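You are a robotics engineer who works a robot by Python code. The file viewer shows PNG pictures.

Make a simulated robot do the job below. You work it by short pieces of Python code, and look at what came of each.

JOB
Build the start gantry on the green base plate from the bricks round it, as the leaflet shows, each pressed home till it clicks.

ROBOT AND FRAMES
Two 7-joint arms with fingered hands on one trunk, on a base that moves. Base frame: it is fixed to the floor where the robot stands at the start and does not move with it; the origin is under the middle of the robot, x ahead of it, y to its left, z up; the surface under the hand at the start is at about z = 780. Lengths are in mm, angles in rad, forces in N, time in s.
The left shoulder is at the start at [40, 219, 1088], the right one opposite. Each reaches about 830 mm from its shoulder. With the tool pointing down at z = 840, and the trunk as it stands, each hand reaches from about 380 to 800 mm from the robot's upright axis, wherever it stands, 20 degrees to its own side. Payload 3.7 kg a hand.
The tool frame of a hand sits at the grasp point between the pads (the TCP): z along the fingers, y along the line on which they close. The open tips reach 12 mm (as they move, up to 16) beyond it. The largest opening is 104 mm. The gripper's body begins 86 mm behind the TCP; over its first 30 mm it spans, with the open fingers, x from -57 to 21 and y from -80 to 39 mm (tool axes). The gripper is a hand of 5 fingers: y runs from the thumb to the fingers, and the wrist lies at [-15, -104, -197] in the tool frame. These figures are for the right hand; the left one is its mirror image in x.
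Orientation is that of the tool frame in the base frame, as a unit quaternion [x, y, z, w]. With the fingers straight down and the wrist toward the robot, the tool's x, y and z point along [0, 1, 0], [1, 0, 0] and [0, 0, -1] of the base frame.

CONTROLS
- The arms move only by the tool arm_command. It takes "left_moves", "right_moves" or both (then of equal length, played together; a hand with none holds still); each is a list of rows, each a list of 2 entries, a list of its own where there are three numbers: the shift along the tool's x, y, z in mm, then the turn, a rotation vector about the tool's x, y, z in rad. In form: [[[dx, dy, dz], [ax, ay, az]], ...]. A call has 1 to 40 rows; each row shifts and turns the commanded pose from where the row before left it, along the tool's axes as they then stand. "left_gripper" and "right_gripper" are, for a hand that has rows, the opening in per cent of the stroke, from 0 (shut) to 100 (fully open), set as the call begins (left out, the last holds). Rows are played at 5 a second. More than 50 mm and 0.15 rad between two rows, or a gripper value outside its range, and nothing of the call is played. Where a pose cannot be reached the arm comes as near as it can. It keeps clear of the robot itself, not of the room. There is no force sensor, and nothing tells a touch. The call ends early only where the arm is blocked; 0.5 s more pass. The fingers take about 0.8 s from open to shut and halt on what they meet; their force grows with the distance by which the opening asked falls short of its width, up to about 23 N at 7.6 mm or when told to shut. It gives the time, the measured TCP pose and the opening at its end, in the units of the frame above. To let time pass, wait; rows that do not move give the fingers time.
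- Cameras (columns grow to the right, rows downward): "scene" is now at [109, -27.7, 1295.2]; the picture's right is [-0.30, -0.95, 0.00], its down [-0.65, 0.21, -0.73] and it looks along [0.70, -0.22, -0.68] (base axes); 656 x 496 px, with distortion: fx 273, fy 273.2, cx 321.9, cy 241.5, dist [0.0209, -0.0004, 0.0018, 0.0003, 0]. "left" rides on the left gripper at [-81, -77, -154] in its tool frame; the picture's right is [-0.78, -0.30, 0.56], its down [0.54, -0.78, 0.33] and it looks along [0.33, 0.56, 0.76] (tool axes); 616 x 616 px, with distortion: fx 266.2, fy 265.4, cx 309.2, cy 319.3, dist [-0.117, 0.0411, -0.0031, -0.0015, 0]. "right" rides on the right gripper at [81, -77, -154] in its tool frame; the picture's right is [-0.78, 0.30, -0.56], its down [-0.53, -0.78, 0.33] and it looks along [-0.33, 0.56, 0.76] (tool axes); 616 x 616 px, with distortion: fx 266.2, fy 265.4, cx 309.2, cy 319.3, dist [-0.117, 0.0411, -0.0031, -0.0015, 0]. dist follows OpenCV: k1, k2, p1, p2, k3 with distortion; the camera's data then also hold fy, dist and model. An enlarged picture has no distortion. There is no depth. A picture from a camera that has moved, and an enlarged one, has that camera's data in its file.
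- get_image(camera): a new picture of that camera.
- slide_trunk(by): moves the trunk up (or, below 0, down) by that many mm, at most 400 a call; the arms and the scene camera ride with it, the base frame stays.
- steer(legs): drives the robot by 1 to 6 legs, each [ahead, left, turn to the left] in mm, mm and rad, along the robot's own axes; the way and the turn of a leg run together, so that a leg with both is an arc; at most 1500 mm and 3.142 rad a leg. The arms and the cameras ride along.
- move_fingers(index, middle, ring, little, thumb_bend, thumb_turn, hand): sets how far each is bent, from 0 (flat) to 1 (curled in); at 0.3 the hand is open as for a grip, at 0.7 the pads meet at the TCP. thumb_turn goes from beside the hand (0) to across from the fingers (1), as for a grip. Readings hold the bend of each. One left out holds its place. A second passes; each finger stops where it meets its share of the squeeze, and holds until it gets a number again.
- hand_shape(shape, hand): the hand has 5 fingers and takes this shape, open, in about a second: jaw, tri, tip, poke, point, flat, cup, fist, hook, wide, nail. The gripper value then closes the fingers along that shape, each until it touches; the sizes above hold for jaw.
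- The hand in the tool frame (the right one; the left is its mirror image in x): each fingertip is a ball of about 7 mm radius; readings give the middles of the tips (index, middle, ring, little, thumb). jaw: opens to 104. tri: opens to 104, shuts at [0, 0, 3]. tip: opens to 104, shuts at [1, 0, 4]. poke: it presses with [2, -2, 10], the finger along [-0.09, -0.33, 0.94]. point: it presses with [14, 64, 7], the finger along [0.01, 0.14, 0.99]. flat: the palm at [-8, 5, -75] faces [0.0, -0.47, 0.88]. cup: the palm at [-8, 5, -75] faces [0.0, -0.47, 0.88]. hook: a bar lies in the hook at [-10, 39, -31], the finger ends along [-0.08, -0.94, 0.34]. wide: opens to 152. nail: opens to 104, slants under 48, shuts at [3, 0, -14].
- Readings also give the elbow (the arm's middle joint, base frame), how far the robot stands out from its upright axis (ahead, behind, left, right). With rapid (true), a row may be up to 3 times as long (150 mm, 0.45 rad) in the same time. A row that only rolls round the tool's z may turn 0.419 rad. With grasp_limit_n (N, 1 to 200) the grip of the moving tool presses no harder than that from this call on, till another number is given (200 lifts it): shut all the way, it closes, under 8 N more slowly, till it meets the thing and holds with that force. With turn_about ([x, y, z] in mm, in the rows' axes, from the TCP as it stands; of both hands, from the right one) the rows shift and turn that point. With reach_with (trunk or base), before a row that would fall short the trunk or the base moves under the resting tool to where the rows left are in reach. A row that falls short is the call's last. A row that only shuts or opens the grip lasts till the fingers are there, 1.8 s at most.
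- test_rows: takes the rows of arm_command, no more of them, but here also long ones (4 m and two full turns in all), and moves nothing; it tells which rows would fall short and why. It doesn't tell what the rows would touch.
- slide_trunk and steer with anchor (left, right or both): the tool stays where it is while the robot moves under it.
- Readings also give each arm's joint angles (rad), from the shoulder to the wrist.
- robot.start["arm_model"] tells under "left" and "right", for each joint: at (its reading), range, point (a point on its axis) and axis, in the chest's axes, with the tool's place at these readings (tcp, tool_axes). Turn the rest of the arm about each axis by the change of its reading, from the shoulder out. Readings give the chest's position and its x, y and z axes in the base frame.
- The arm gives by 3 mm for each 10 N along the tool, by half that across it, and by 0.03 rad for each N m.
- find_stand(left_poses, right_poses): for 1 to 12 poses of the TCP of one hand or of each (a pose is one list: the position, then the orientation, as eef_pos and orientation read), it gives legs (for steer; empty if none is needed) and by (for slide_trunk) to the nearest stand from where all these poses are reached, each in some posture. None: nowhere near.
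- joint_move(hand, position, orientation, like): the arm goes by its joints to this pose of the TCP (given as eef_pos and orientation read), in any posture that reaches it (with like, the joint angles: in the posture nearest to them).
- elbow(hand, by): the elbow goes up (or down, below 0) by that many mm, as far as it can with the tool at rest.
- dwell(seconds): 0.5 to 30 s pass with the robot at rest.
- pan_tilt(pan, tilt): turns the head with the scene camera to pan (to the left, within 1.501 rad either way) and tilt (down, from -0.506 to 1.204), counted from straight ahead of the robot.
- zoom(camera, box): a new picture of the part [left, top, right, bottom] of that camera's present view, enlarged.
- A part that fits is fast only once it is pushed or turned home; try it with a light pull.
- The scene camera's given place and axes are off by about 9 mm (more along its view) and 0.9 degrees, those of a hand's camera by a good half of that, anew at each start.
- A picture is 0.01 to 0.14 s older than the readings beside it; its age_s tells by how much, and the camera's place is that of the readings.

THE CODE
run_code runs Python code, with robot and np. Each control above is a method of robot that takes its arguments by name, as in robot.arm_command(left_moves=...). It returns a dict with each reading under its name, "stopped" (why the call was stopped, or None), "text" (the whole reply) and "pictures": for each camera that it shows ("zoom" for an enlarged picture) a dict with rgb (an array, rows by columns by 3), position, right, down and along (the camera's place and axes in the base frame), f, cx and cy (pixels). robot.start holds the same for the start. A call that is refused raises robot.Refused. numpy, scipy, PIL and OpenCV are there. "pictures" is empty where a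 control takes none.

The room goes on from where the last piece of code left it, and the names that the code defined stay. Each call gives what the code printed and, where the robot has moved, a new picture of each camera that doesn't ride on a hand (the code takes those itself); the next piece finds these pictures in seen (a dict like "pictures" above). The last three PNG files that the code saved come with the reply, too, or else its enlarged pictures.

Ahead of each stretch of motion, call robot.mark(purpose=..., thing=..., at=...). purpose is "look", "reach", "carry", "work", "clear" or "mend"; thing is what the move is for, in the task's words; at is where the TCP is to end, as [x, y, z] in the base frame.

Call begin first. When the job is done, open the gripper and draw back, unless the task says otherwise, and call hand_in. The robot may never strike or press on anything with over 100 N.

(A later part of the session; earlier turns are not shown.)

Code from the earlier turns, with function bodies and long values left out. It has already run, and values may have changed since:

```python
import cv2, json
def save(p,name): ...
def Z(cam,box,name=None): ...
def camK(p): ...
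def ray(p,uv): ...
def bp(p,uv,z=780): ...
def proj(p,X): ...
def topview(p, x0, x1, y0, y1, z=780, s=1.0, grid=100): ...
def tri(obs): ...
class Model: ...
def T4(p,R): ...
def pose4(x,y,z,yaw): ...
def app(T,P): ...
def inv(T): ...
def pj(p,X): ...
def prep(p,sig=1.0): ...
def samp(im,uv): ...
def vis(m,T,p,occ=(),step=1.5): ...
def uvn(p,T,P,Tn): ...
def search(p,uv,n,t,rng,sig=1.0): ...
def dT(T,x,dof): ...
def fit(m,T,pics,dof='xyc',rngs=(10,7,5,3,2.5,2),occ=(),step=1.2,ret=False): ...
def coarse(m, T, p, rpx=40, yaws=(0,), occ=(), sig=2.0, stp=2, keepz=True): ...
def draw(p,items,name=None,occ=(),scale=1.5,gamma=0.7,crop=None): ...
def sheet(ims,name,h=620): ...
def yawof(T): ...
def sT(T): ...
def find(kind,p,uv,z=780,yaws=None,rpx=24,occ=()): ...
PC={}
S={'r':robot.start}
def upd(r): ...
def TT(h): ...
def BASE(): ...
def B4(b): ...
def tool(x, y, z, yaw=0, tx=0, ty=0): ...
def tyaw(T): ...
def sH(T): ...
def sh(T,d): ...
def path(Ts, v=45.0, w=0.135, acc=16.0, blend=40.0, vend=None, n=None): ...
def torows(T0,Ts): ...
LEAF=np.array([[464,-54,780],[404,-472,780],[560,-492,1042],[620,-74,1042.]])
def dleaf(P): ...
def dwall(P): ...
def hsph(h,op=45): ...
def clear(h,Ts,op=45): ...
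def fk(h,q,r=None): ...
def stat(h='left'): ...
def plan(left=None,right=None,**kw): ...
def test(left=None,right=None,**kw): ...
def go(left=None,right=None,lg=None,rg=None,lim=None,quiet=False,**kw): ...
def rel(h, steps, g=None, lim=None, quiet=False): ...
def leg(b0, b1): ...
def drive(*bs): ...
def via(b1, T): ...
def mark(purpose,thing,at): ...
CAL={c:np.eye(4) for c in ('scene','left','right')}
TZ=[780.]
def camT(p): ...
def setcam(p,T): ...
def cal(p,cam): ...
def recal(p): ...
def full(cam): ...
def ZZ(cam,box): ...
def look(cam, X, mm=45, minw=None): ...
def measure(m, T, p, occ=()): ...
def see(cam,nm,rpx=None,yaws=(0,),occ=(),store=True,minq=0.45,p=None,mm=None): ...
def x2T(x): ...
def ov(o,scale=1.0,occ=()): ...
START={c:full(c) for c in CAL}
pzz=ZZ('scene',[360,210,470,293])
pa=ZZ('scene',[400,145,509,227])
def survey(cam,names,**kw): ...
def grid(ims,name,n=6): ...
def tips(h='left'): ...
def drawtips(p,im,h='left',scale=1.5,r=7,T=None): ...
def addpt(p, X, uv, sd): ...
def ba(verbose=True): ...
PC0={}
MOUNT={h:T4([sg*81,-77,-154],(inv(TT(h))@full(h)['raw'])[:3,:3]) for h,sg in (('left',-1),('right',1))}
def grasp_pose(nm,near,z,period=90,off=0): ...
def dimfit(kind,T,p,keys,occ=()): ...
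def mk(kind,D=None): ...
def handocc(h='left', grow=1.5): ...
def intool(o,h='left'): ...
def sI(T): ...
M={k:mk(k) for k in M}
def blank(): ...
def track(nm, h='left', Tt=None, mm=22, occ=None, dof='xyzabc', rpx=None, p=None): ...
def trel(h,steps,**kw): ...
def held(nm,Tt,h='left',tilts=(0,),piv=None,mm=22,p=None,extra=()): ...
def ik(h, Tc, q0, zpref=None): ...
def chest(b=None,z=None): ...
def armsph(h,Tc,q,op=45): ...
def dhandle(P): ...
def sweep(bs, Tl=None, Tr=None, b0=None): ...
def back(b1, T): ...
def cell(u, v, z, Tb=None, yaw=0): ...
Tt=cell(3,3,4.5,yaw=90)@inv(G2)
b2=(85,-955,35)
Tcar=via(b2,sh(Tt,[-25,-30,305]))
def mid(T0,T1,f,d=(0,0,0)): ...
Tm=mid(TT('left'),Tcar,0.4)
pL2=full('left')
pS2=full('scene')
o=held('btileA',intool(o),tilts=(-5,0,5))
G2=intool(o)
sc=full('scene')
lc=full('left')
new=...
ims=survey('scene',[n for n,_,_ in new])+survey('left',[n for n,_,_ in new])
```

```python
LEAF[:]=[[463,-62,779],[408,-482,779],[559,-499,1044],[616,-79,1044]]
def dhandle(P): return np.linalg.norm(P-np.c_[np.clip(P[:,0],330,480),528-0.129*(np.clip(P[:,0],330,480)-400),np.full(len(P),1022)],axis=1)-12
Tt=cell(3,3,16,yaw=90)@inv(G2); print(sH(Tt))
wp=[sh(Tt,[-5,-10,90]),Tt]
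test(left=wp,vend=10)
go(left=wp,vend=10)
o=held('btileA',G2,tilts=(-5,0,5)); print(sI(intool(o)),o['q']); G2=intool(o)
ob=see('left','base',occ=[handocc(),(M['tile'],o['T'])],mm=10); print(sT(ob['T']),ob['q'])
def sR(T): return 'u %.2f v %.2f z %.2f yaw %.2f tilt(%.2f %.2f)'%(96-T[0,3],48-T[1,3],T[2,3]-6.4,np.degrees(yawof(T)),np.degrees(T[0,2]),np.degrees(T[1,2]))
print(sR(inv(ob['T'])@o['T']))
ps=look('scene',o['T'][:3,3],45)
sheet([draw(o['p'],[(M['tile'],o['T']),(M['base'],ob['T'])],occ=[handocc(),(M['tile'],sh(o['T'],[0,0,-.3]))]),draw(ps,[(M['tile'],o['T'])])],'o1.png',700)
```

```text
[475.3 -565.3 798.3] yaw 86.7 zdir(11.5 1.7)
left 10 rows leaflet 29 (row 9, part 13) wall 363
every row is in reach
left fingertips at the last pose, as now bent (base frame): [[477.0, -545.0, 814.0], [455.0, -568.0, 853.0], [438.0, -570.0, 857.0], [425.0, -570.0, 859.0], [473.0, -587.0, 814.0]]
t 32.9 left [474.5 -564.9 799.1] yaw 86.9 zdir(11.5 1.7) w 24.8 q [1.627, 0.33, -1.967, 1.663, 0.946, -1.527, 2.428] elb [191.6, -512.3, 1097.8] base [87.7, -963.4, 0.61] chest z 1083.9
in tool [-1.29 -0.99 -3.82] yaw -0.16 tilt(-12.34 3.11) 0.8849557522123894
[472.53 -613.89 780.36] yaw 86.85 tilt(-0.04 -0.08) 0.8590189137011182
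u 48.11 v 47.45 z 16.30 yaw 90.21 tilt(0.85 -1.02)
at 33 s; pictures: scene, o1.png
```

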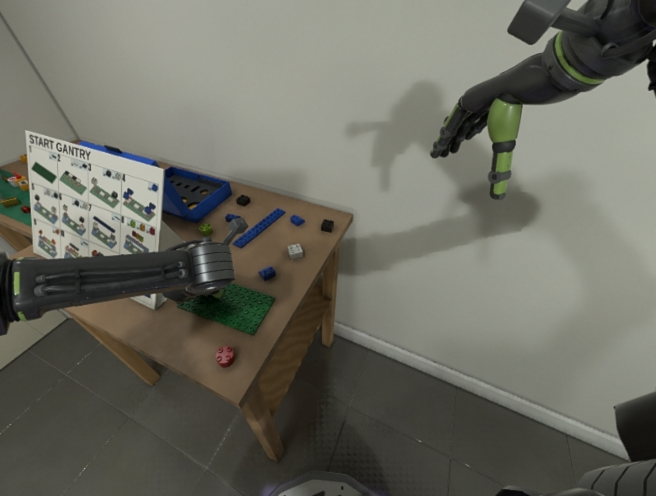

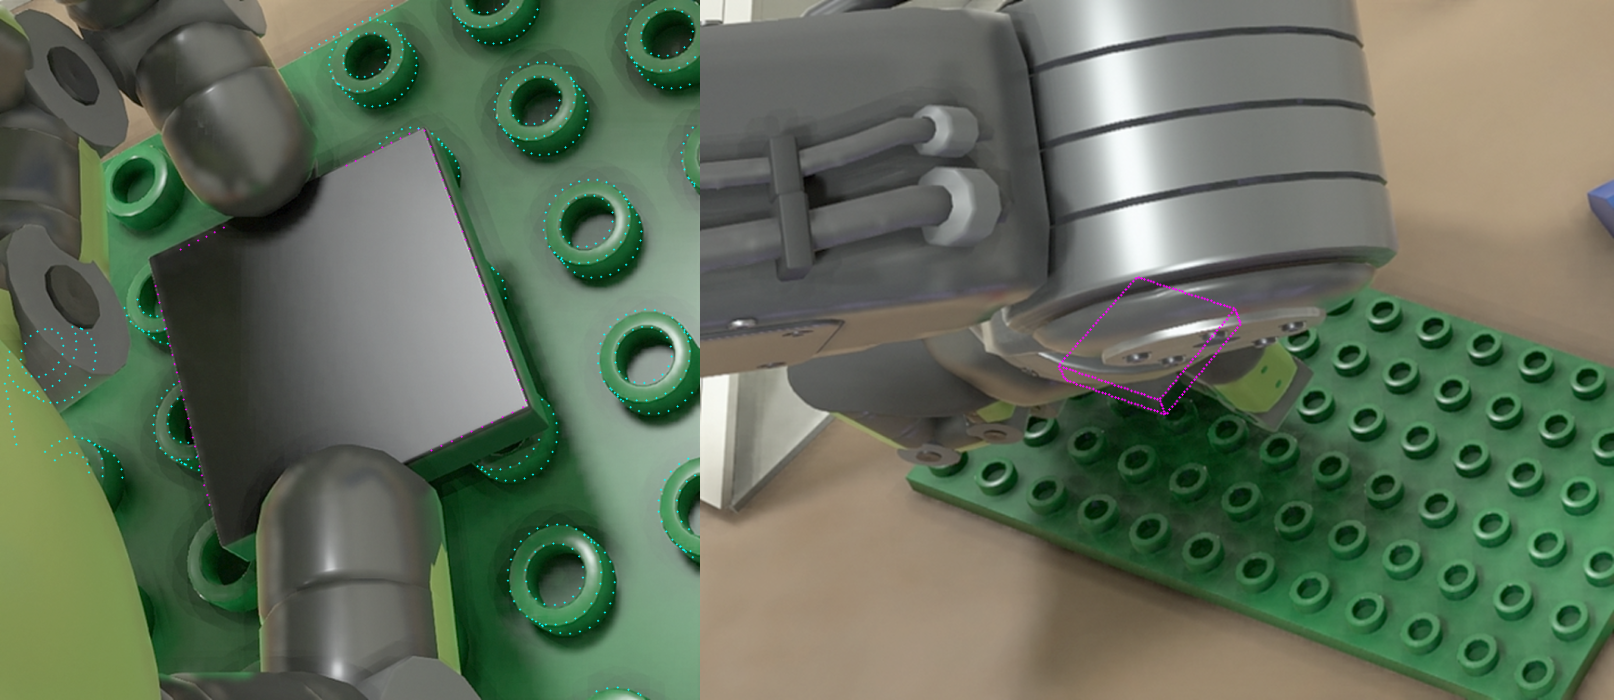

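```python
PLACED=[]
def gauge(nm,G,h='left',tilts=(0,),show=True,name='o1.png'):
    o=held(nm,G,h,tilts=tilts,extra=PLACED); m=M[PC[nm][0]]; occ=[handocc(h),(m,o['T'])]+PLACED
    p=look(h,o['T'][:3,3],62); ob=see(h,'base',occ=occ,p=p,store=False,rpx=16); R=inv(ob['T'])@o['T']
    print(sI(intool(o,h)),'q %.2f %.2f |'%(o['q'],ob['q']),sR(R),'| plate',sT(ob['T']))
    if show: sheet([draw(o['p'],[(m,o['T'])],occ=[handocc(h)]),draw(p,[(M['base'],ob['T'])],occ=occ)],name,620)
    return intool(o,h),R,ob['T']
def pw(du,dv,dz): return PC['base'][1][:3,:3]@np.array([-du,-dv,dz],float)
rel('left',[pw(-0.1,0.5,-6),pw(0,0,-3),pw(0,0,-1.5)])
G2,R,Tb=gauge('btileA',G2)
```

```text
t 33.8 left [476.4 -564.4 787.8] yaw 86.9 zdir(11.5 1.7) w 24.8 q [1.606, 0.323, -1.972, 1.649, 0.929, -1.518, 2.435] elb [196.9, -514.8, 1088.0] base [87.7, -963.3, 0.61] chest z 1083.9
in tool [-1.38 -1.10 -4.00] yaw -0.16 tilt(-12.27 3.06) q 0.94 0.78 | u 48.21 v 48.18 z 6.85 yaw 90.28 tilt(0.55 -1.00) | plate [472.84 -613.20 781.25] yaw 86.88 tilt(0.07 0.10)
at 34 s; pictures: scene, o1.png
```

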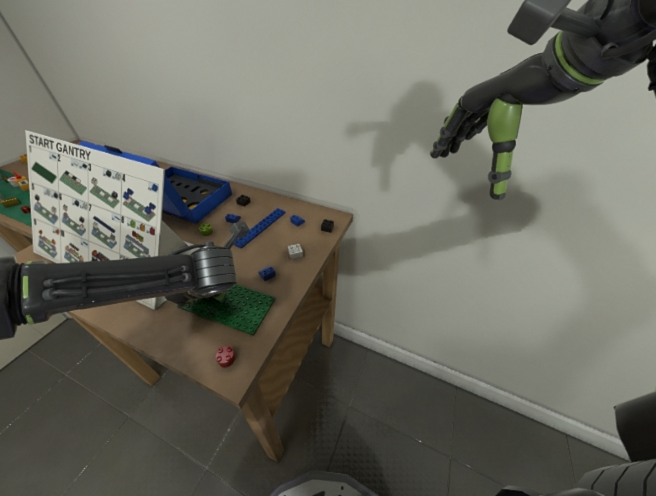

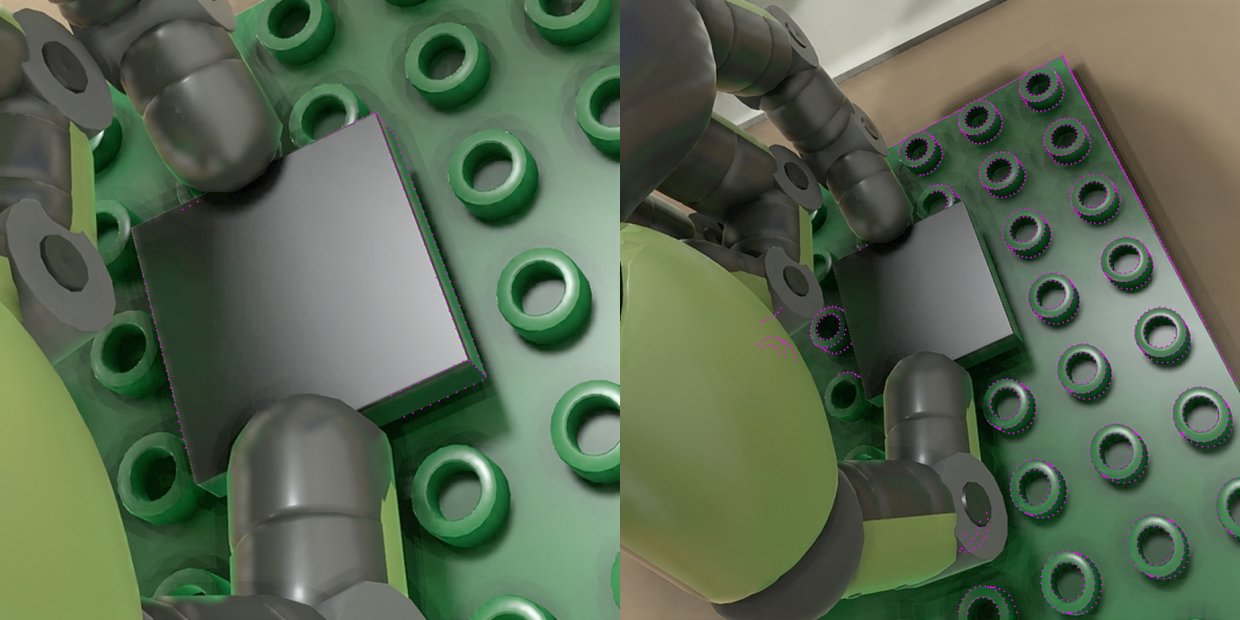

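```python
rel('left',[pw(-0.1,-0.1,-2.2),pw(0,0,-1.5)])
G2,R,Tb=gauge('btileA',G2)
```

```text
t 34.5 left [476.4 -564.8 787.2] yaw 86.9 zdir(11.5 1.7) w 25.1 q [1.6, 0.323, -1.974, 1.644, 0.923, -1.515, 2.435] elb [197.3, -511.2, 1086.9] base [87.7, -963.4, 0.61] chest z 1084.0
in tool [-1.53 -0.62 -4.31] yaw 0.15 tilt(-9.86 2.76) q 0.92 0.75 | u 47.42 v 48.49 z 4.93 yaw 89.85 tilt(0.22 1.53) | plate [473.55 -615.29 780.44] yaw 86.82 tilt(-0.03 0.11)
at 34 s; pictures: scene, o1.png
```

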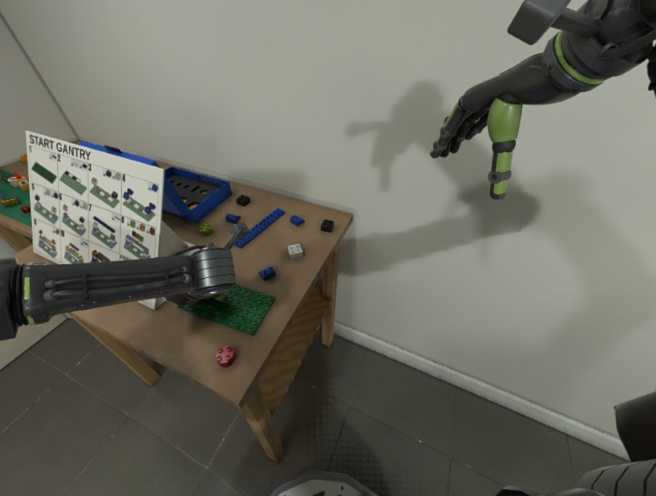

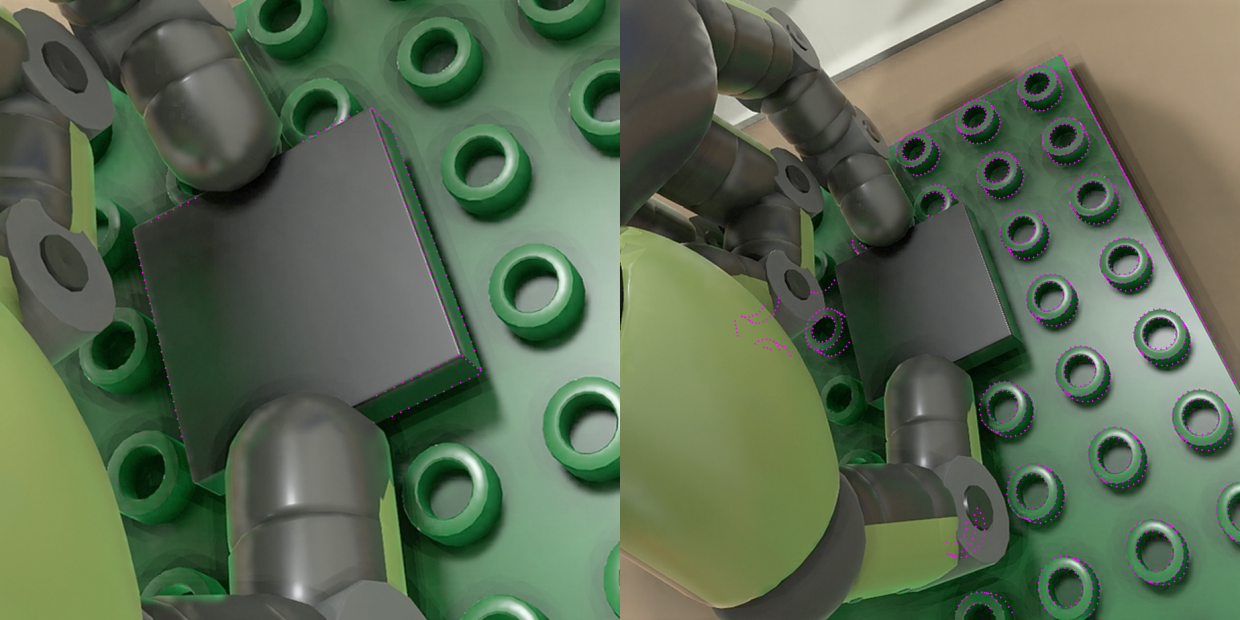

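```python
rel('left',[pw(0.4,-0.3,1.2),pw(0.4,-0.3,0),pw(0,0,-1.5),pw(0,0,-0.7)])
G2,R,Tb=gauge('btileA',G2)
```

```text
t 35.5 left [475.6 -564.3 786.3] yaw 86.7 zdir(11.6 1.7) w 25.2 q [1.597, 0.323, -1.974, 1.648, 0.92, -1.517, 2.438] elb [194.6, -513.5, 1084.0] base [87.7, -963.3, 0.61] chest z 1084.0
in tool [-1.43 -0.50 -4.15] yaw -0.41 tilt(-9.65 2.85) q 0.97 0.75 | u 48.35 v 48.10 z 3.68 yaw 90.26 tilt(0.28 1.78) | plate [473.88 -613.16 780.45] yaw 86.92 tilt(-0.06 0.17)
at 35 s; pictures: scene, o1.png
```

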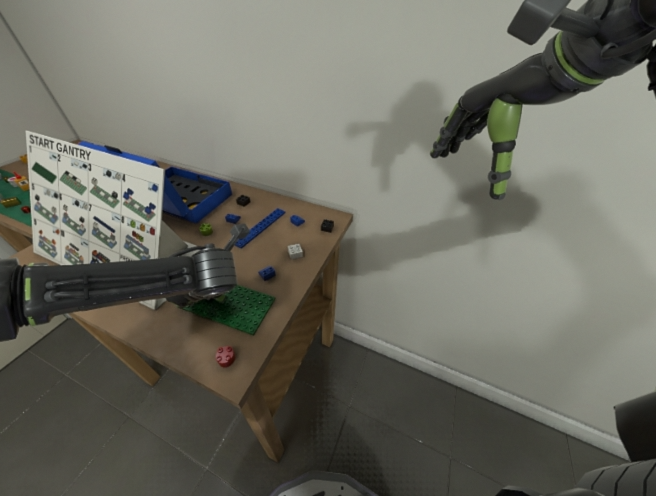

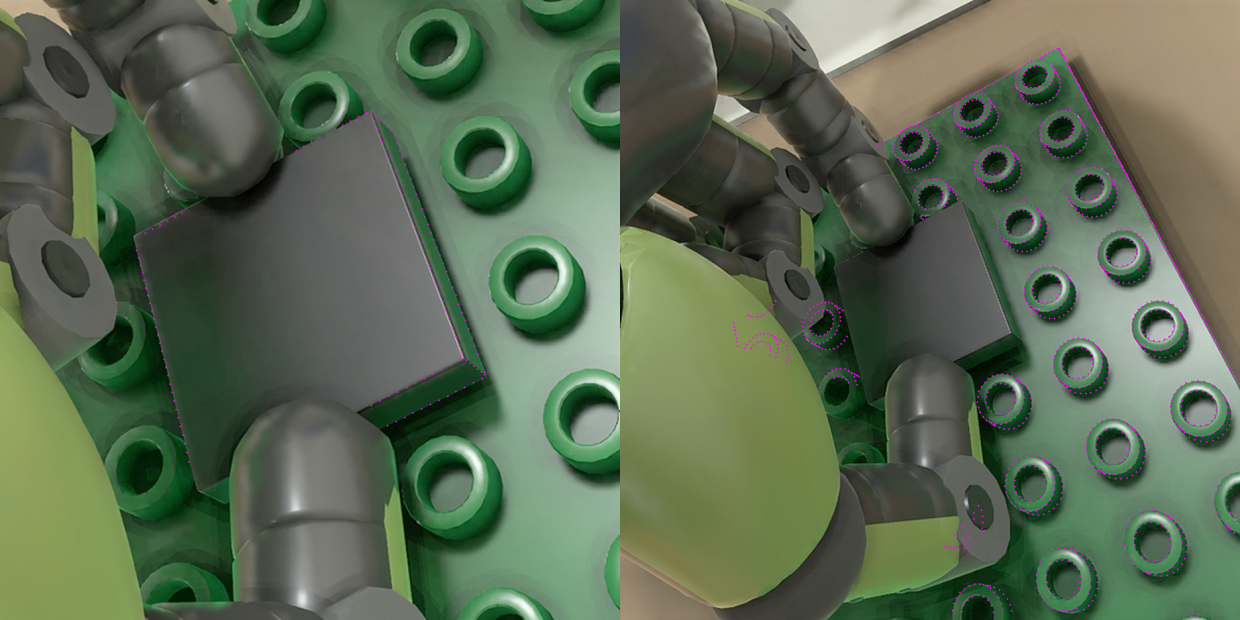

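```python
def seat(nm,Tcell,h='left',show=True,name='o1.png',cam=None,dof='xyzabc',tz=(0,2,4)):
    # pose of a set part against the plate, both from the same camera
    cam=cam or h; m=M[PC[nm][0]]; ho=[handocc(h)]; occ=ho+[(m,Tcell)]+PLACED
    p=look(cam,app(Tcell,[0,0,m.h/2]),62 if m.kind!='p12' else 120); ob=see(cam,'base',occ=occ,p=p,store=False,rpx=16)
    Tc=ob['T']@inv(PC['base'][1])@Tcell; PL=[(mm,ob['T']@inv(PC['base'][1])@T) for mm,T in PLACED]
    ext={'p12':(96,16),'p6':(48,16)}.get(m.kind,(8,8)); p2=look(cam,app(Tc,[[a*ext[0],b*ext[1],m.h/2] for a in(-1,1) for b in(-1,1)]),22); best=None
    for z in tz:
        T,q=fit(m,sh(Tc,[0,0,z]),[p2],'xyzabc',occ=ho+PL,rngs=(10,7,5,3,2))
        if best is None or q>best[1]: best=(T,q)
    T,q=best; R=inv(ob['T'])@T; Rc=inv(Tc)@T
    Tz,qz=fit(m,T4(Tc[:3,3]+[0,0,Rc[2,3]],Tc[:3,:3]),[p2],'z',occ=ho+PL,rngs=(8,5,3,2))
    print(nm,cam,sR(R),'q %.2f %.2f'%(q,ob['q']),'| off %.2f %.2f %.2f'%tuple(Rc[:3,3]),'| z only %.2f (q %.2f)'%((Tz-Tc)[2,3],qz),'| plate',sT(ob['T']))
    if show: sheet([draw(p2,[(m,Tc)],occ=ho+PL),draw(p,[(M['base'],ob['T'])],occ=occ)],name,620)
    return T,Tc,ob['T']
def inT(Tw,h='left'):
    # a pose measured with the hand camera, in the tool frame
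    return MOUNT[h]@CAL[h]@inv(camT(full(h)))@Tw
mark('work','black tile',cell(3,3,0))
rel('left',[[0,0,0],[0,0,0.8],[0,0,5],[0,0,7]],g=37)
T,Tc,Tb=seat('btileA',cell(3,3,0,yaw=90)); print(sI(inT(T))); print(tips())
```

```text
t 37.4 left [475.4 -565.5 797.0] yaw 86.9 zdir(11.5 1.8) w 40.1 q [1.616, 0.33, -1.958, 1.662, 0.935, -1.534, 2.426] elb [192.1, -510.6, 1091.7] base [87.7, -963.4, 0.61] chest z 1083.9
btileA left u 48.19 v 48.08 z 3.48 yaw 90.23 tilt(-0.78 1.86) q 0.79 0.77 | off -0.08 0.19 3.48 | z only 3.19 (q 0.66) | plate [473.72 -614.25 779.73] yaw 86.93 tilt(-0.08 0.17)
in tool [0.64 -0.69 7.06] yaw -0.37 tilt(-9.54 1.75)
[[ -1.   25.7 -14.2]
 [  9.5  -4.6 -48.3]
 [ 25.2  -7.1 -55.6]
 [ 35.4  -8.9 -62.3]
 [ -1.8 -27.  -14.6]]
at 37 s; pictures: scene, o1.png
```

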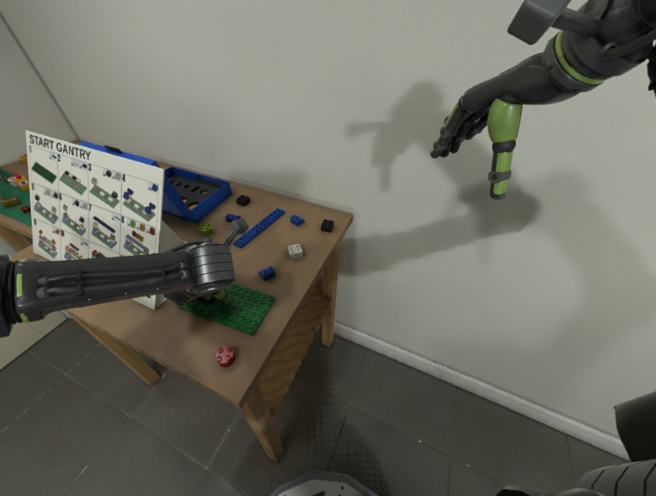

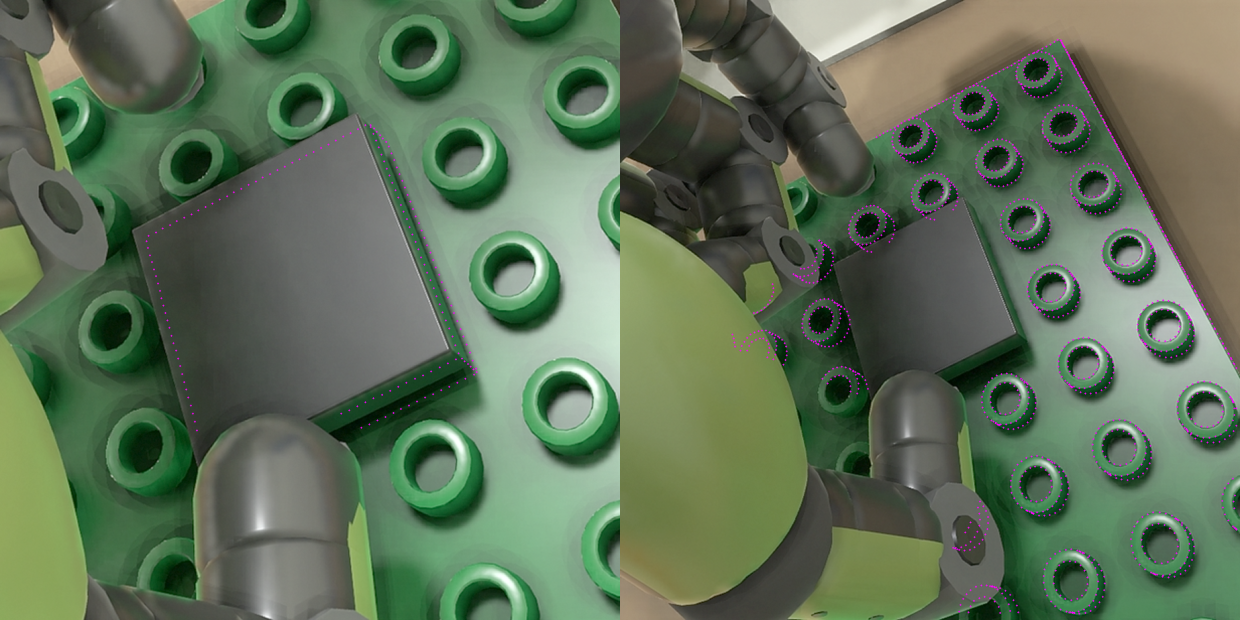

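```python
rel('left',[[0,0,0]],g=0,lim=200); print(tips())
rel('left',[[0,0,-5],[0,0,-3],[0,0,-3],[0,0,-3],[0,0,0]])
T,Tc,Tb=seat('btileA',cell(3,3,0,yaw=90)); print(sI(inT(T))); print(tips())
```

```text
t 39.5 left [475.1 -565.5 797.0] yaw 86.9 zdir(11.5 1.8) w 0.1 q [1.616, 0.332, -1.958, 1.663, 0.935, -1.534, 2.426] elb [191.1, -509.9, 1090.1] base [87.7, -963.3, 0.61] chest z 1083.9
[[ -5.6   3.1 -12.9]
 [  9.5  -4.6 -48.3]
 [ 25.2  -7.1 -55.6]
 [ 35.4  -8.9 -62.3]
 [ -2.1  -6.6 -14.8]]
t 41.0 left [474.6 -565.3 786.4] yaw 86.9 zdir(11.6 1.8) w 0.1 q [1.592, 0.325, -1.963, 1.648, 0.915, -1.524, 2.435] elb [196.4, -510.6, 1083.1] base [87.6, -963.4, 0.61] chest z 1084.5
btileA left u 48.78 v 48.68 z 3.60 yaw 90.21 tilt(-0.57 5.30) q 0.82 0.79 | off -0.68 0.78 3.60 | z only 1.95 (q 0.43) | plate [473.79 -613.52 778.79] yaw 86.94 tilt(0.06 0.11)
in tool [-2.34 -0.86 -2.87] yaw -0.47 tilt(-6.29 2.07)
[[ -5.    3.6 -14.6]
 [  8.4  -2.4 -59.5]
 [ 24.7  -5.3 -64.4]
 [ 36.6  -6.1 -70.1]
 [ -2.1  -7.2 -15.9]]
at 41 s; pictures: scene, o1.png
```

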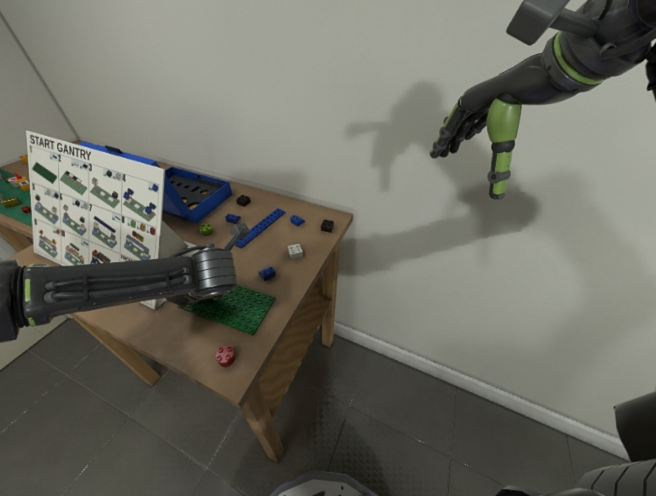

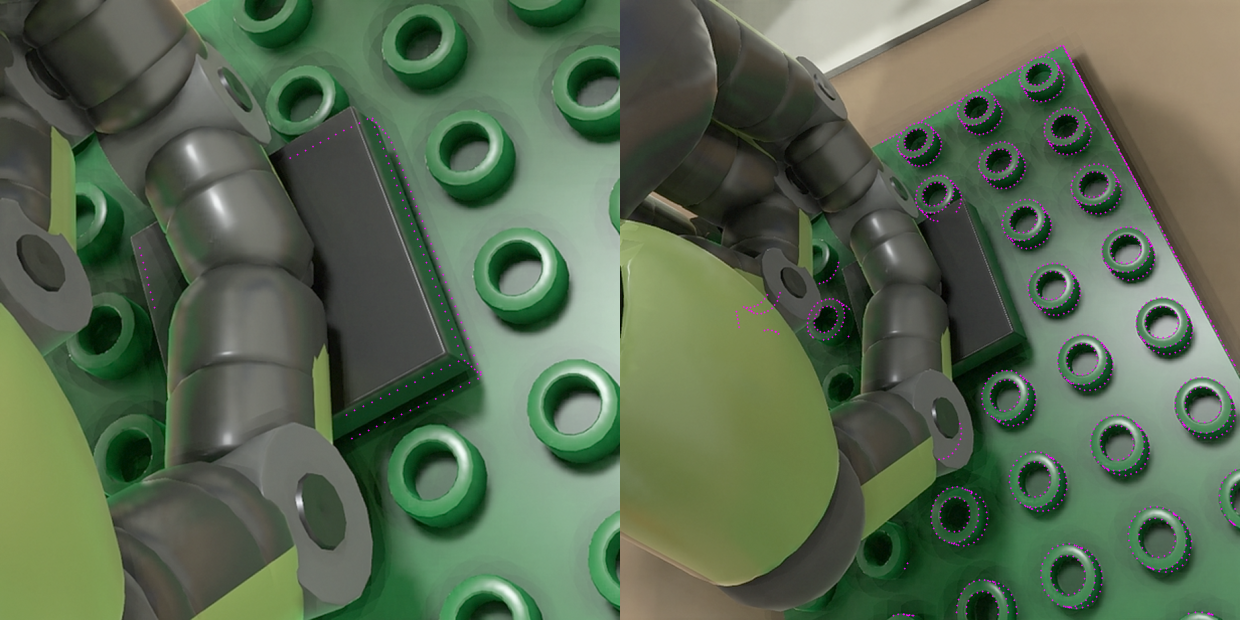

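```python
rel('left',[pw(0,0.5,-2.5),pw(0,0.5,-2.5),[0,0,0]])
T,Tc,Tb=seat('btileA',cell(3,3,0,yaw=90)); print(sI(inT(T))); print(tips())
```

```text
t 41.7 left [475.9 -564.4 784.7] yaw 86.9 zdir(11.7 1.8) w 0.1 q [1.587, 0.323, -1.963, 1.641, 0.909, -1.518, 2.431] elb [192.9, -517.5, 1082.5] base [87.7, -963.4, 0.61] chest z 1083.8
btileA left u 48.66 v 48.35 z 1.46 yaw 90.33 tilt(-0.44 1.56) q 0.91 0.80 | off -0.35 0.66 1.46 | z only 0.25 (q 0.62) | plate [473.82 -612.86 779.72] yaw 86.92 tilt(-0.05 0.11)
in tool [-0.99 -0.88 -2.22] yaw -0.43 tilt(-10.02 2.21)
[[ -4.4   2.7 -14.2]
 [  8.4  -2.4 -59.5]
 [ 25.2  -2.7 -64.9]
 [ 37.5  -4.9 -70.9]
 [ -2.1  -7.2 -15.9]]
at 42 s; pictures: scene, o1.png
```

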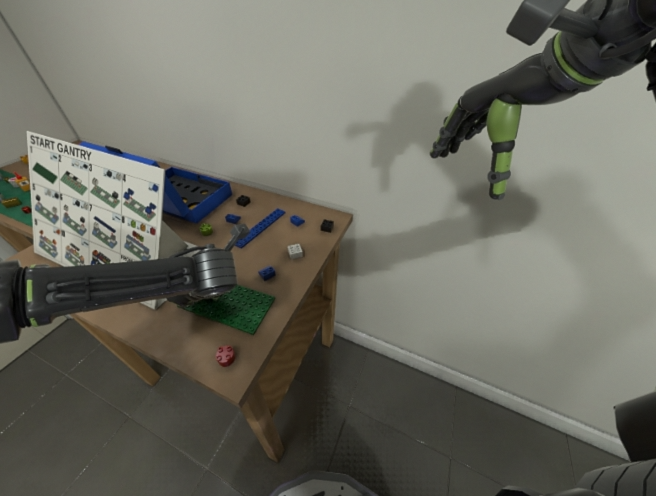

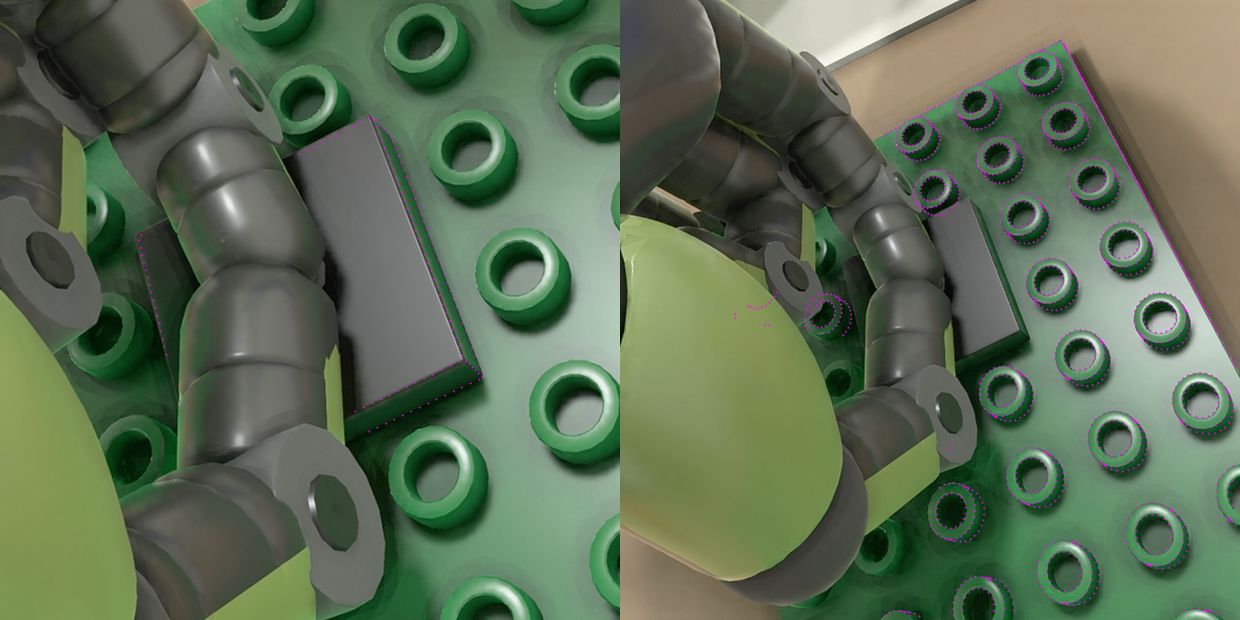

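```python
rel('left',[pw(0,0,-2),pw(0,0,-1.5),[0,0,0]])
T,Tc,Tb=seat('btileA',cell(3,3,0,yaw=90),show=False); print(sI(inT(T)))
mark('clear','black tile',sh(TT('left'),[0,0,50]))
rel('left',[[0,0,8],[0,0,14],[-4,-5,18],[-4,-5,14]])
T,Tc,Tb=seat('btileA',cell(3,3,0,yaw=90)); print(sI(inT(T)))
```

```text
t 42.4 left [476.1 -564.3 784.3] yaw 86.9 zdir(11.8 1.8) w 0.1 q [1.583, 0.323, -1.962, 1.635, 0.906, -1.518, 2.431] elb [195.8, -514.6, 1080.7] base [87.7, -963.4, 0.61] chest z 1084.2
btileA left u 48.54 v 48.30 z 0.82 yaw 90.33 tilt(0.98 1.49) q 0.93 0.80 | off -0.30 0.54 0.82 | z only 0.24 (q 0.79) | plate [473.37 -613.86 780.05] yaw 86.98 tilt(-0.10 0.18)
in tool [-0.78 -0.89 -2.05] yaw -0.37 tilt(-10.30 3.67)
t 43.7 left [469.5 -573.2 829.0] yaw 86.9 zdir(11.5 1.7) w 0.1 q [1.676, 0.346, -1.922, 1.73, 0.99, -1.593, 2.426] elb [189.2, -509.1, 1108.6] base [87.7, -963.3, 0.61] chest z 1083.9
btileA left u 47.83 v 48.05 z -0.29 yaw 89.79 tilt(0.73 1.30) q 0.84 0.82 | off -0.05 -0.17 -0.29 | z only 0.39 (q 0.80) | plate [473.99 -612.96 780.63] yaw 86.93 tilt(0.17 0.05)
in tool [1.74 8.09 43.87] yaw 0.10 tilt(-10.14 3.26)
at 44 s; pictures: scene, o1.png
```

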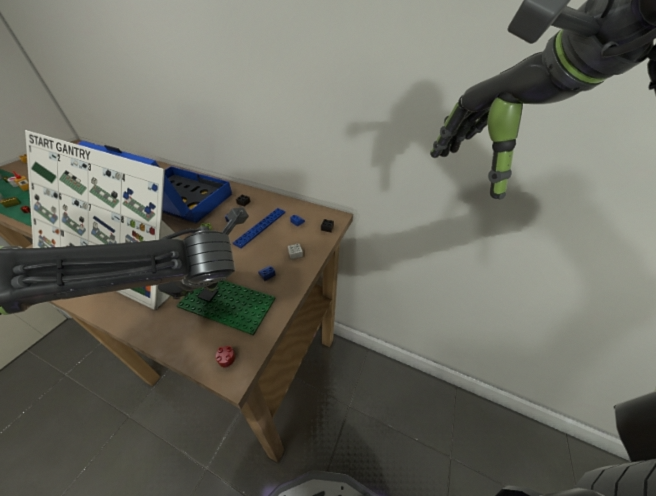

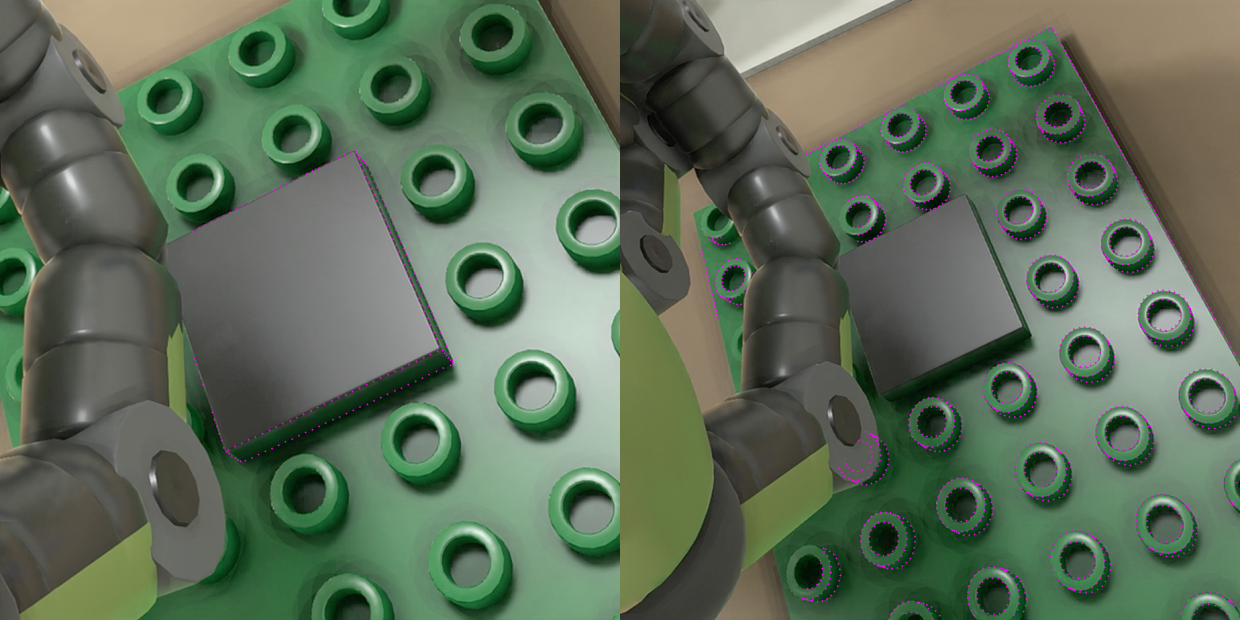

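```python
Tsc,Tc2,Tb2=seat('btileA',cell(3,3,0,yaw=90),cam='scene',show=False)
def closeup(cam,X,mm,items=(),gamma=0.6,out=760):
    p=look(cam,X,mm); c=pj(p,[X])[0]; r=mm*p['f']/((np.array(X)-p['position'])@p['along'])*1.15
    s=out/(2*r); A=np.array([[s,0,out/2-s*c[0]],[0,s,out/2-s*c[1]]]); im=cv2.warpAffine((255*(p['rgb']/255.)**gamma).astype(np.uint8),A,(out,out),flags=cv2.INTER_CUBIC)
    for m,T in items:
        P,_=vis(m,T,p,(),2.0)
        for u in pj(p,app(T,P))@A[:,:2].T+A[:,2]: cv2.circle(im,(int(round(u[0])),int(round(u[1]))),1,(255,0,255),-1)
    return im
sheet([closeup('scene',app(Tc2,[0,0,3]),26,[(M['tile'],Tc2)]),closeup('left',app(Tc,[0,0,3]),24,[(M['tile'],Tc)])],'o1.png',760)
```

```text
btileA scene u 47.29 v 48.38 z -0.64 yaw 90.12 tilt(-0.69 -0.01) q 0.78 0.91 | off -0.38 -0.71 -0.64 | z only 0.17 (q 0.79) | plate [472.07 -614.52 780.54] yaw 86.95 tilt(0.05 -0.01)
at 44 s; pictures: o1.png
```

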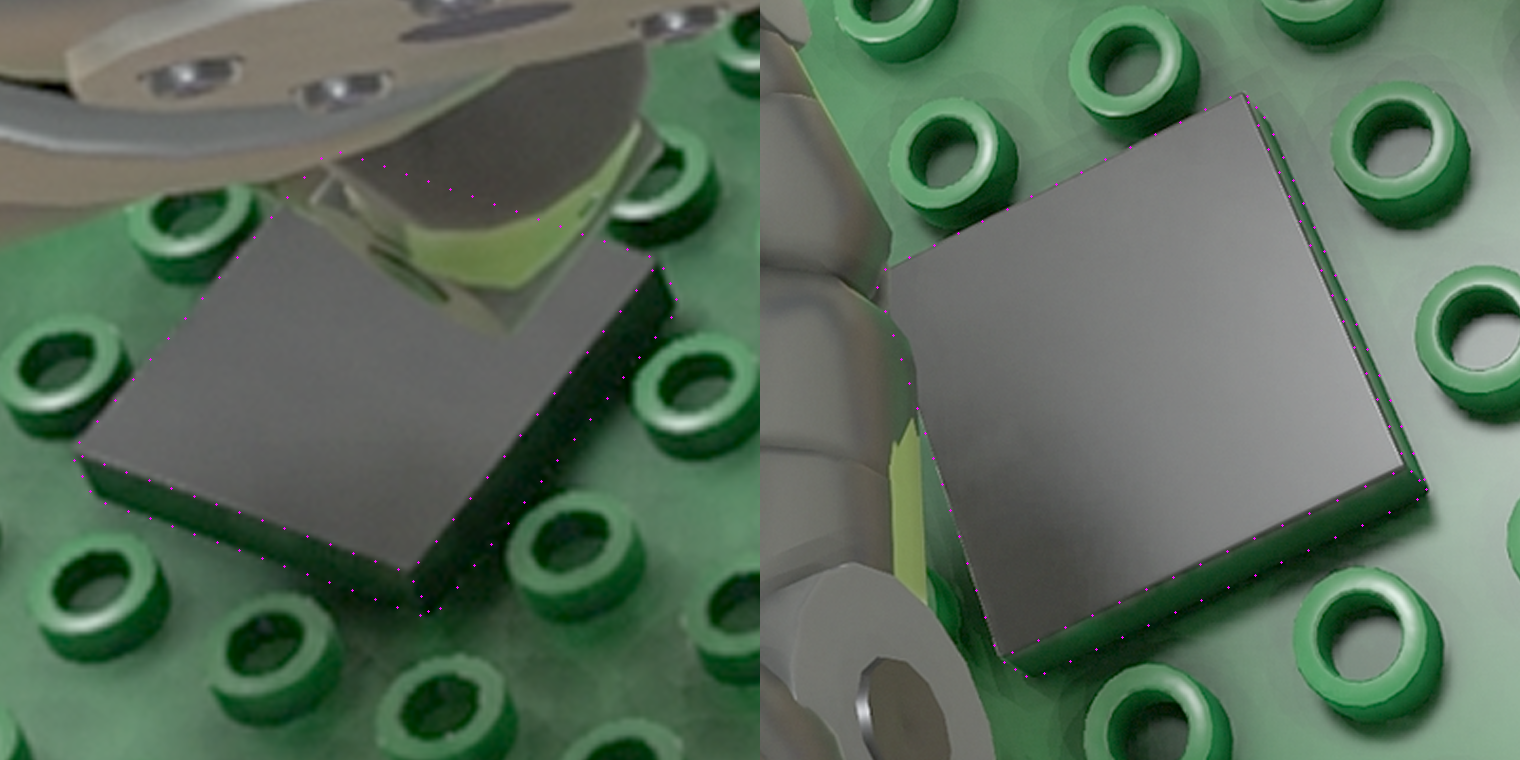

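```python
def done(nm,Tcell):
    PC0[nm]=PC[nm]; PC[nm]=(PC[nm][0],Tcell); PLACED.append((M[PC[nm][0]],Tcell)); DONE.append(nm)
DONE=[]; done('btileA',cell(3,3,0,yaw=90))
NT=np.array([-1.3,-0.3,-14.4])
def nailpose(nm,near,h=0,lean=-11,period=90,off=0):
    T=PC[nm][1]; a=np.degrees(yawof(T))+off; a=a+period*np.round((near-a)/period); H=tool(0,0,0,a,0,lean)
    H[:3,3]=T[:3,3]+[0,0,9.7+h]-H[:3,:3]@NT; return H
def posture(b,T,h='left',q0=None):
    Tc=inv(chest(b))@T; q,e=ik(h,Tc,np.array(S['r'][h+'_joint angles']) if q0 is None else q0); pts=app(chest(b),fk(h,q)[1])
    print(b,'rel',Tc[:3,3],'yaw %.0f'%tyaw(Tc),'q',q,'err %.1f'%e,'elbow',pts[3],'reach %.0f'%np.linalg.norm(pts[5]-pts[1]))
    s=armsph(h,Tc,q); W=app(chest(b),s[:,:3]); print('   leaf %.0f wall %.0f handle %.0f'%((dleaf(W)-s[:,3]).min(),(dwall(W)-s[:,3]).min(),(dhandle(W)-s[:,3]).min())); return q
Tg=nailpose('wtileA',-45,h=12); print(sH(Tg))
b3=(110,-70,-14); posture(b3,Tg)
Tc_=Tg.copy(); Tc_[:3,3]=[690,60,1090]
Tcar=via(b3,Tc_); print(sH(Tcar)); sweep([b3],Tl=Tcar)
test(left=[mid(TT('left'),Tcar,0.25,[-10,-30,90]),Tcar],blend=80)
```

```text
[785.6 73.7 786.7] yaw -45.4 zdir(-7.8 -7.7)
(110, -70, -14) rel [ 620.75  302.85 -297.18] yaw -31 q [ 1.18  0.76 -1.15  0.95  1.72 -1.01 -0.49] err 0.4 elbow [471.21 276.29 998.61] reach 561
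   leaf 179 wall 139 handle 157
[370.6 -440.5 1090.0] yaw 3.5 zdir(0.7 -10.9)
{'left leaf': (47, (23, -323)), 'left wall': (187, (109, -69)), 'left handle': (139, (109, -69)), 'right leaf': (110, (93, -104)), 'right wall': (195, (87, -963)), 'legs': (37, (109, -69))}
left 14 rows leaflet 38 (row 0, part 11) wall 374
every row is in reach
left fingertips at the last pose, as now bent (base frame): [[373.0, -443.0, 1104.0], [366.0, -422.0, 1146.0], [363.0, -405.0, 1148.0], [361.0, -392.0, 1152.0], [362.0, -441.0, 1105.0]]
at 44 s; pictures: scene
```

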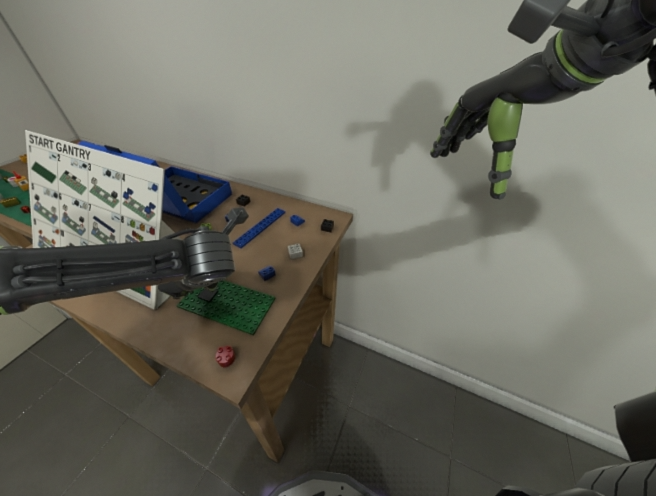

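```python
mark('reach','white tile',Tg)
go(left=[mid(TT('left'),Tcar,0.25,[-10,-30,90]),Tcar],blend=80,lg=40)
drive(b3); stat('left')
wp=[sh(Tg,[0,0,90]),Tg]
print(clear('left',plan(left=wp)['left']))
go(left=wp,vend=10,blend=70)
o=track('wtileA'); print(sI(intool(o)),o['q']); print(tips())
ps=look('scene',app(TT('left'),[0,0,-10]),40)
sheet([ov(o,1.5),draw(ps,[])],'o1.png',500)
```

```text
t 46.9 left [368.8 -441.1 1089.5] yaw 3.4 zdir(0.9 -11.0) w 41.0 q [1.943, 0.972, -1.494, 1.419, 1.932, -1.332, 0.016] elb [-5.7, -448.3, 1160.7] base [87.7, -963.3, 0.61] chest z 1088.3
base [103.1, -70.9, -0.233] t 51.6 out [595.0, 386.0, 536.0, 585.0]
t 51.6 left [681.4 62.5 1088.5] yaw -44.9 zdir(-7.6 -8.1) w 41.0 q [1.943, 0.97, -1.494, 1.419, 1.93, -1.332, 0.017] elb [429.2, 333.5, 1163.4] base [103.1, -70.9, -0.233] chest z 1088.9
leaflet 144 (row 0, part 19) wall 139
t 54.2 left [783.1 72.8 787.3] yaw -45.7 zdir(-7.9 -7.4) w 41.0 q [1.333, 0.744, -1.499, 0.892, 1.998, -0.902, -0.572] elb [471.2, 272.3, 1033.3] base [102.9, -71.3, -0.233] chest z 1090.8
in tool [7.18 0.78 6.89] yaw -0.10 tilt(-11.11 -0.26) 0.9256756756756757
[[ -1.2  27.1 -13.2]
 [  9.6  -2.6 -47.3]
 [ 25.1  -6.8 -55.2]
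 [ 35.6  -9.1 -62.1]
 [ -1.9 -28.  -14.8]]
at 54 s; pictures: scene, o1.png
```

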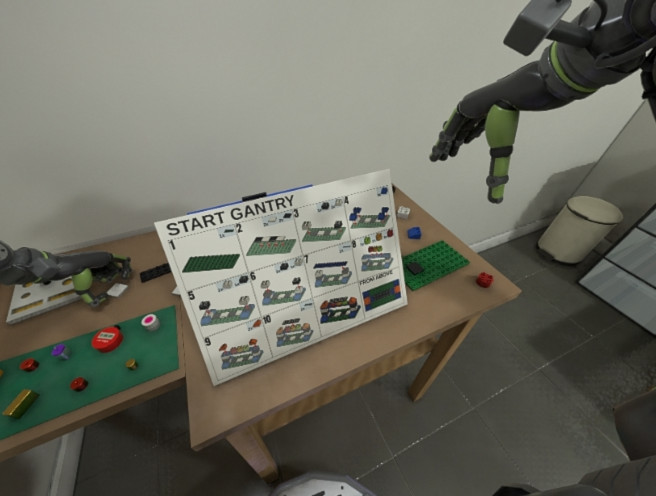

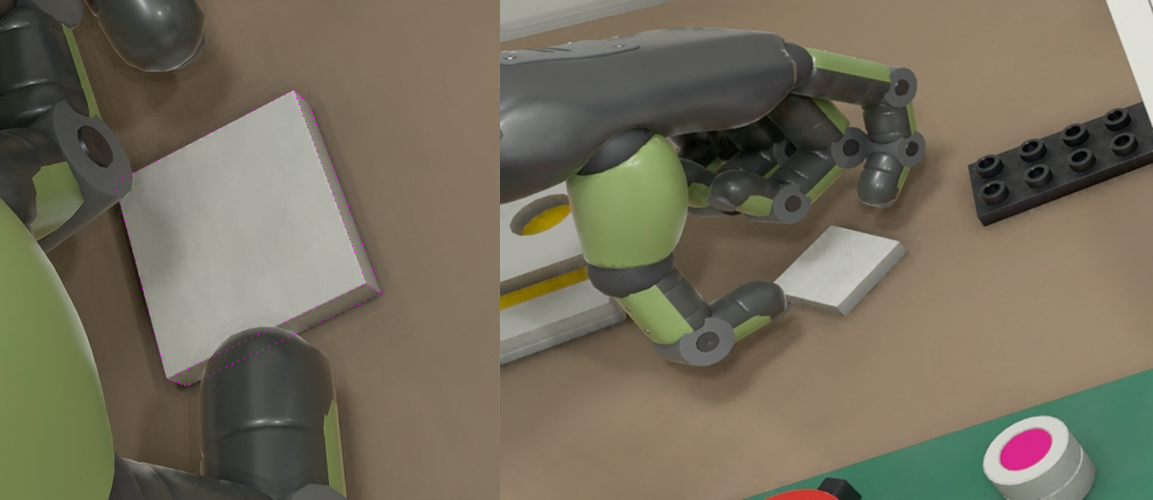

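```python
def descend(h,Tin,P,over=0.0,turn=True,n=3,g=None,fr=None,Rw=None):
    # bring the part (Tin, in the tool frame) to the tool point P; the sideways part first
    nrm=Tin[:3,2]; d=Tin[:3,3]-P; dz=-(d@nrm)+over; lat=d-(d@nrm)*nrm
    a=np.arctan2(Tin[1,0],Tin[0,0]); a=(a+np.pi/4)%(np.pi/2)-np.pi/4 if turn else 0
    fr=fr or [0.35,0.35,0.2,0.1]; fl=[0.65,0.35,0,0]
    return trel(h,[np.r_[lat*l-nrm*dz*f,-nrm*a*l] for f,l in zip(fr,fl)],g=g)
Ti=intool(o); descend('left',Ti,NT-9.7*Ti[:3,2],over=1.0)
o=track('wtileA'); print(sI(intool(o)),o['q'],'tip height %.2f'%((NT-intool(o)[:3,3])@intool(o)[:3,2]))
ps=look('scene',app(TT('left'),[0,0,-10]),36)
sheet([ov(o,1.5),draw(ps,[])],'o1.png',500)
```

```text
t 55.2 left [787.1 74.1 773.5] yaw -45.7 zdir(-8.0 -7.5) w 41.0 q [1.304, 0.712, -1.478, 0.824, 2.012, -0.904, -0.625] elb [474.1, 263.3, 1023.9] base [102.9, -71.3, -0.233] chest z 1090.8
in tool [0.30 -1.13 -5.75] yaw -0.34 tilt(-11.14 -0.37) 0.9230769230769231 tip height 8.79
at 55 s; pictures: scene, o1.png
```

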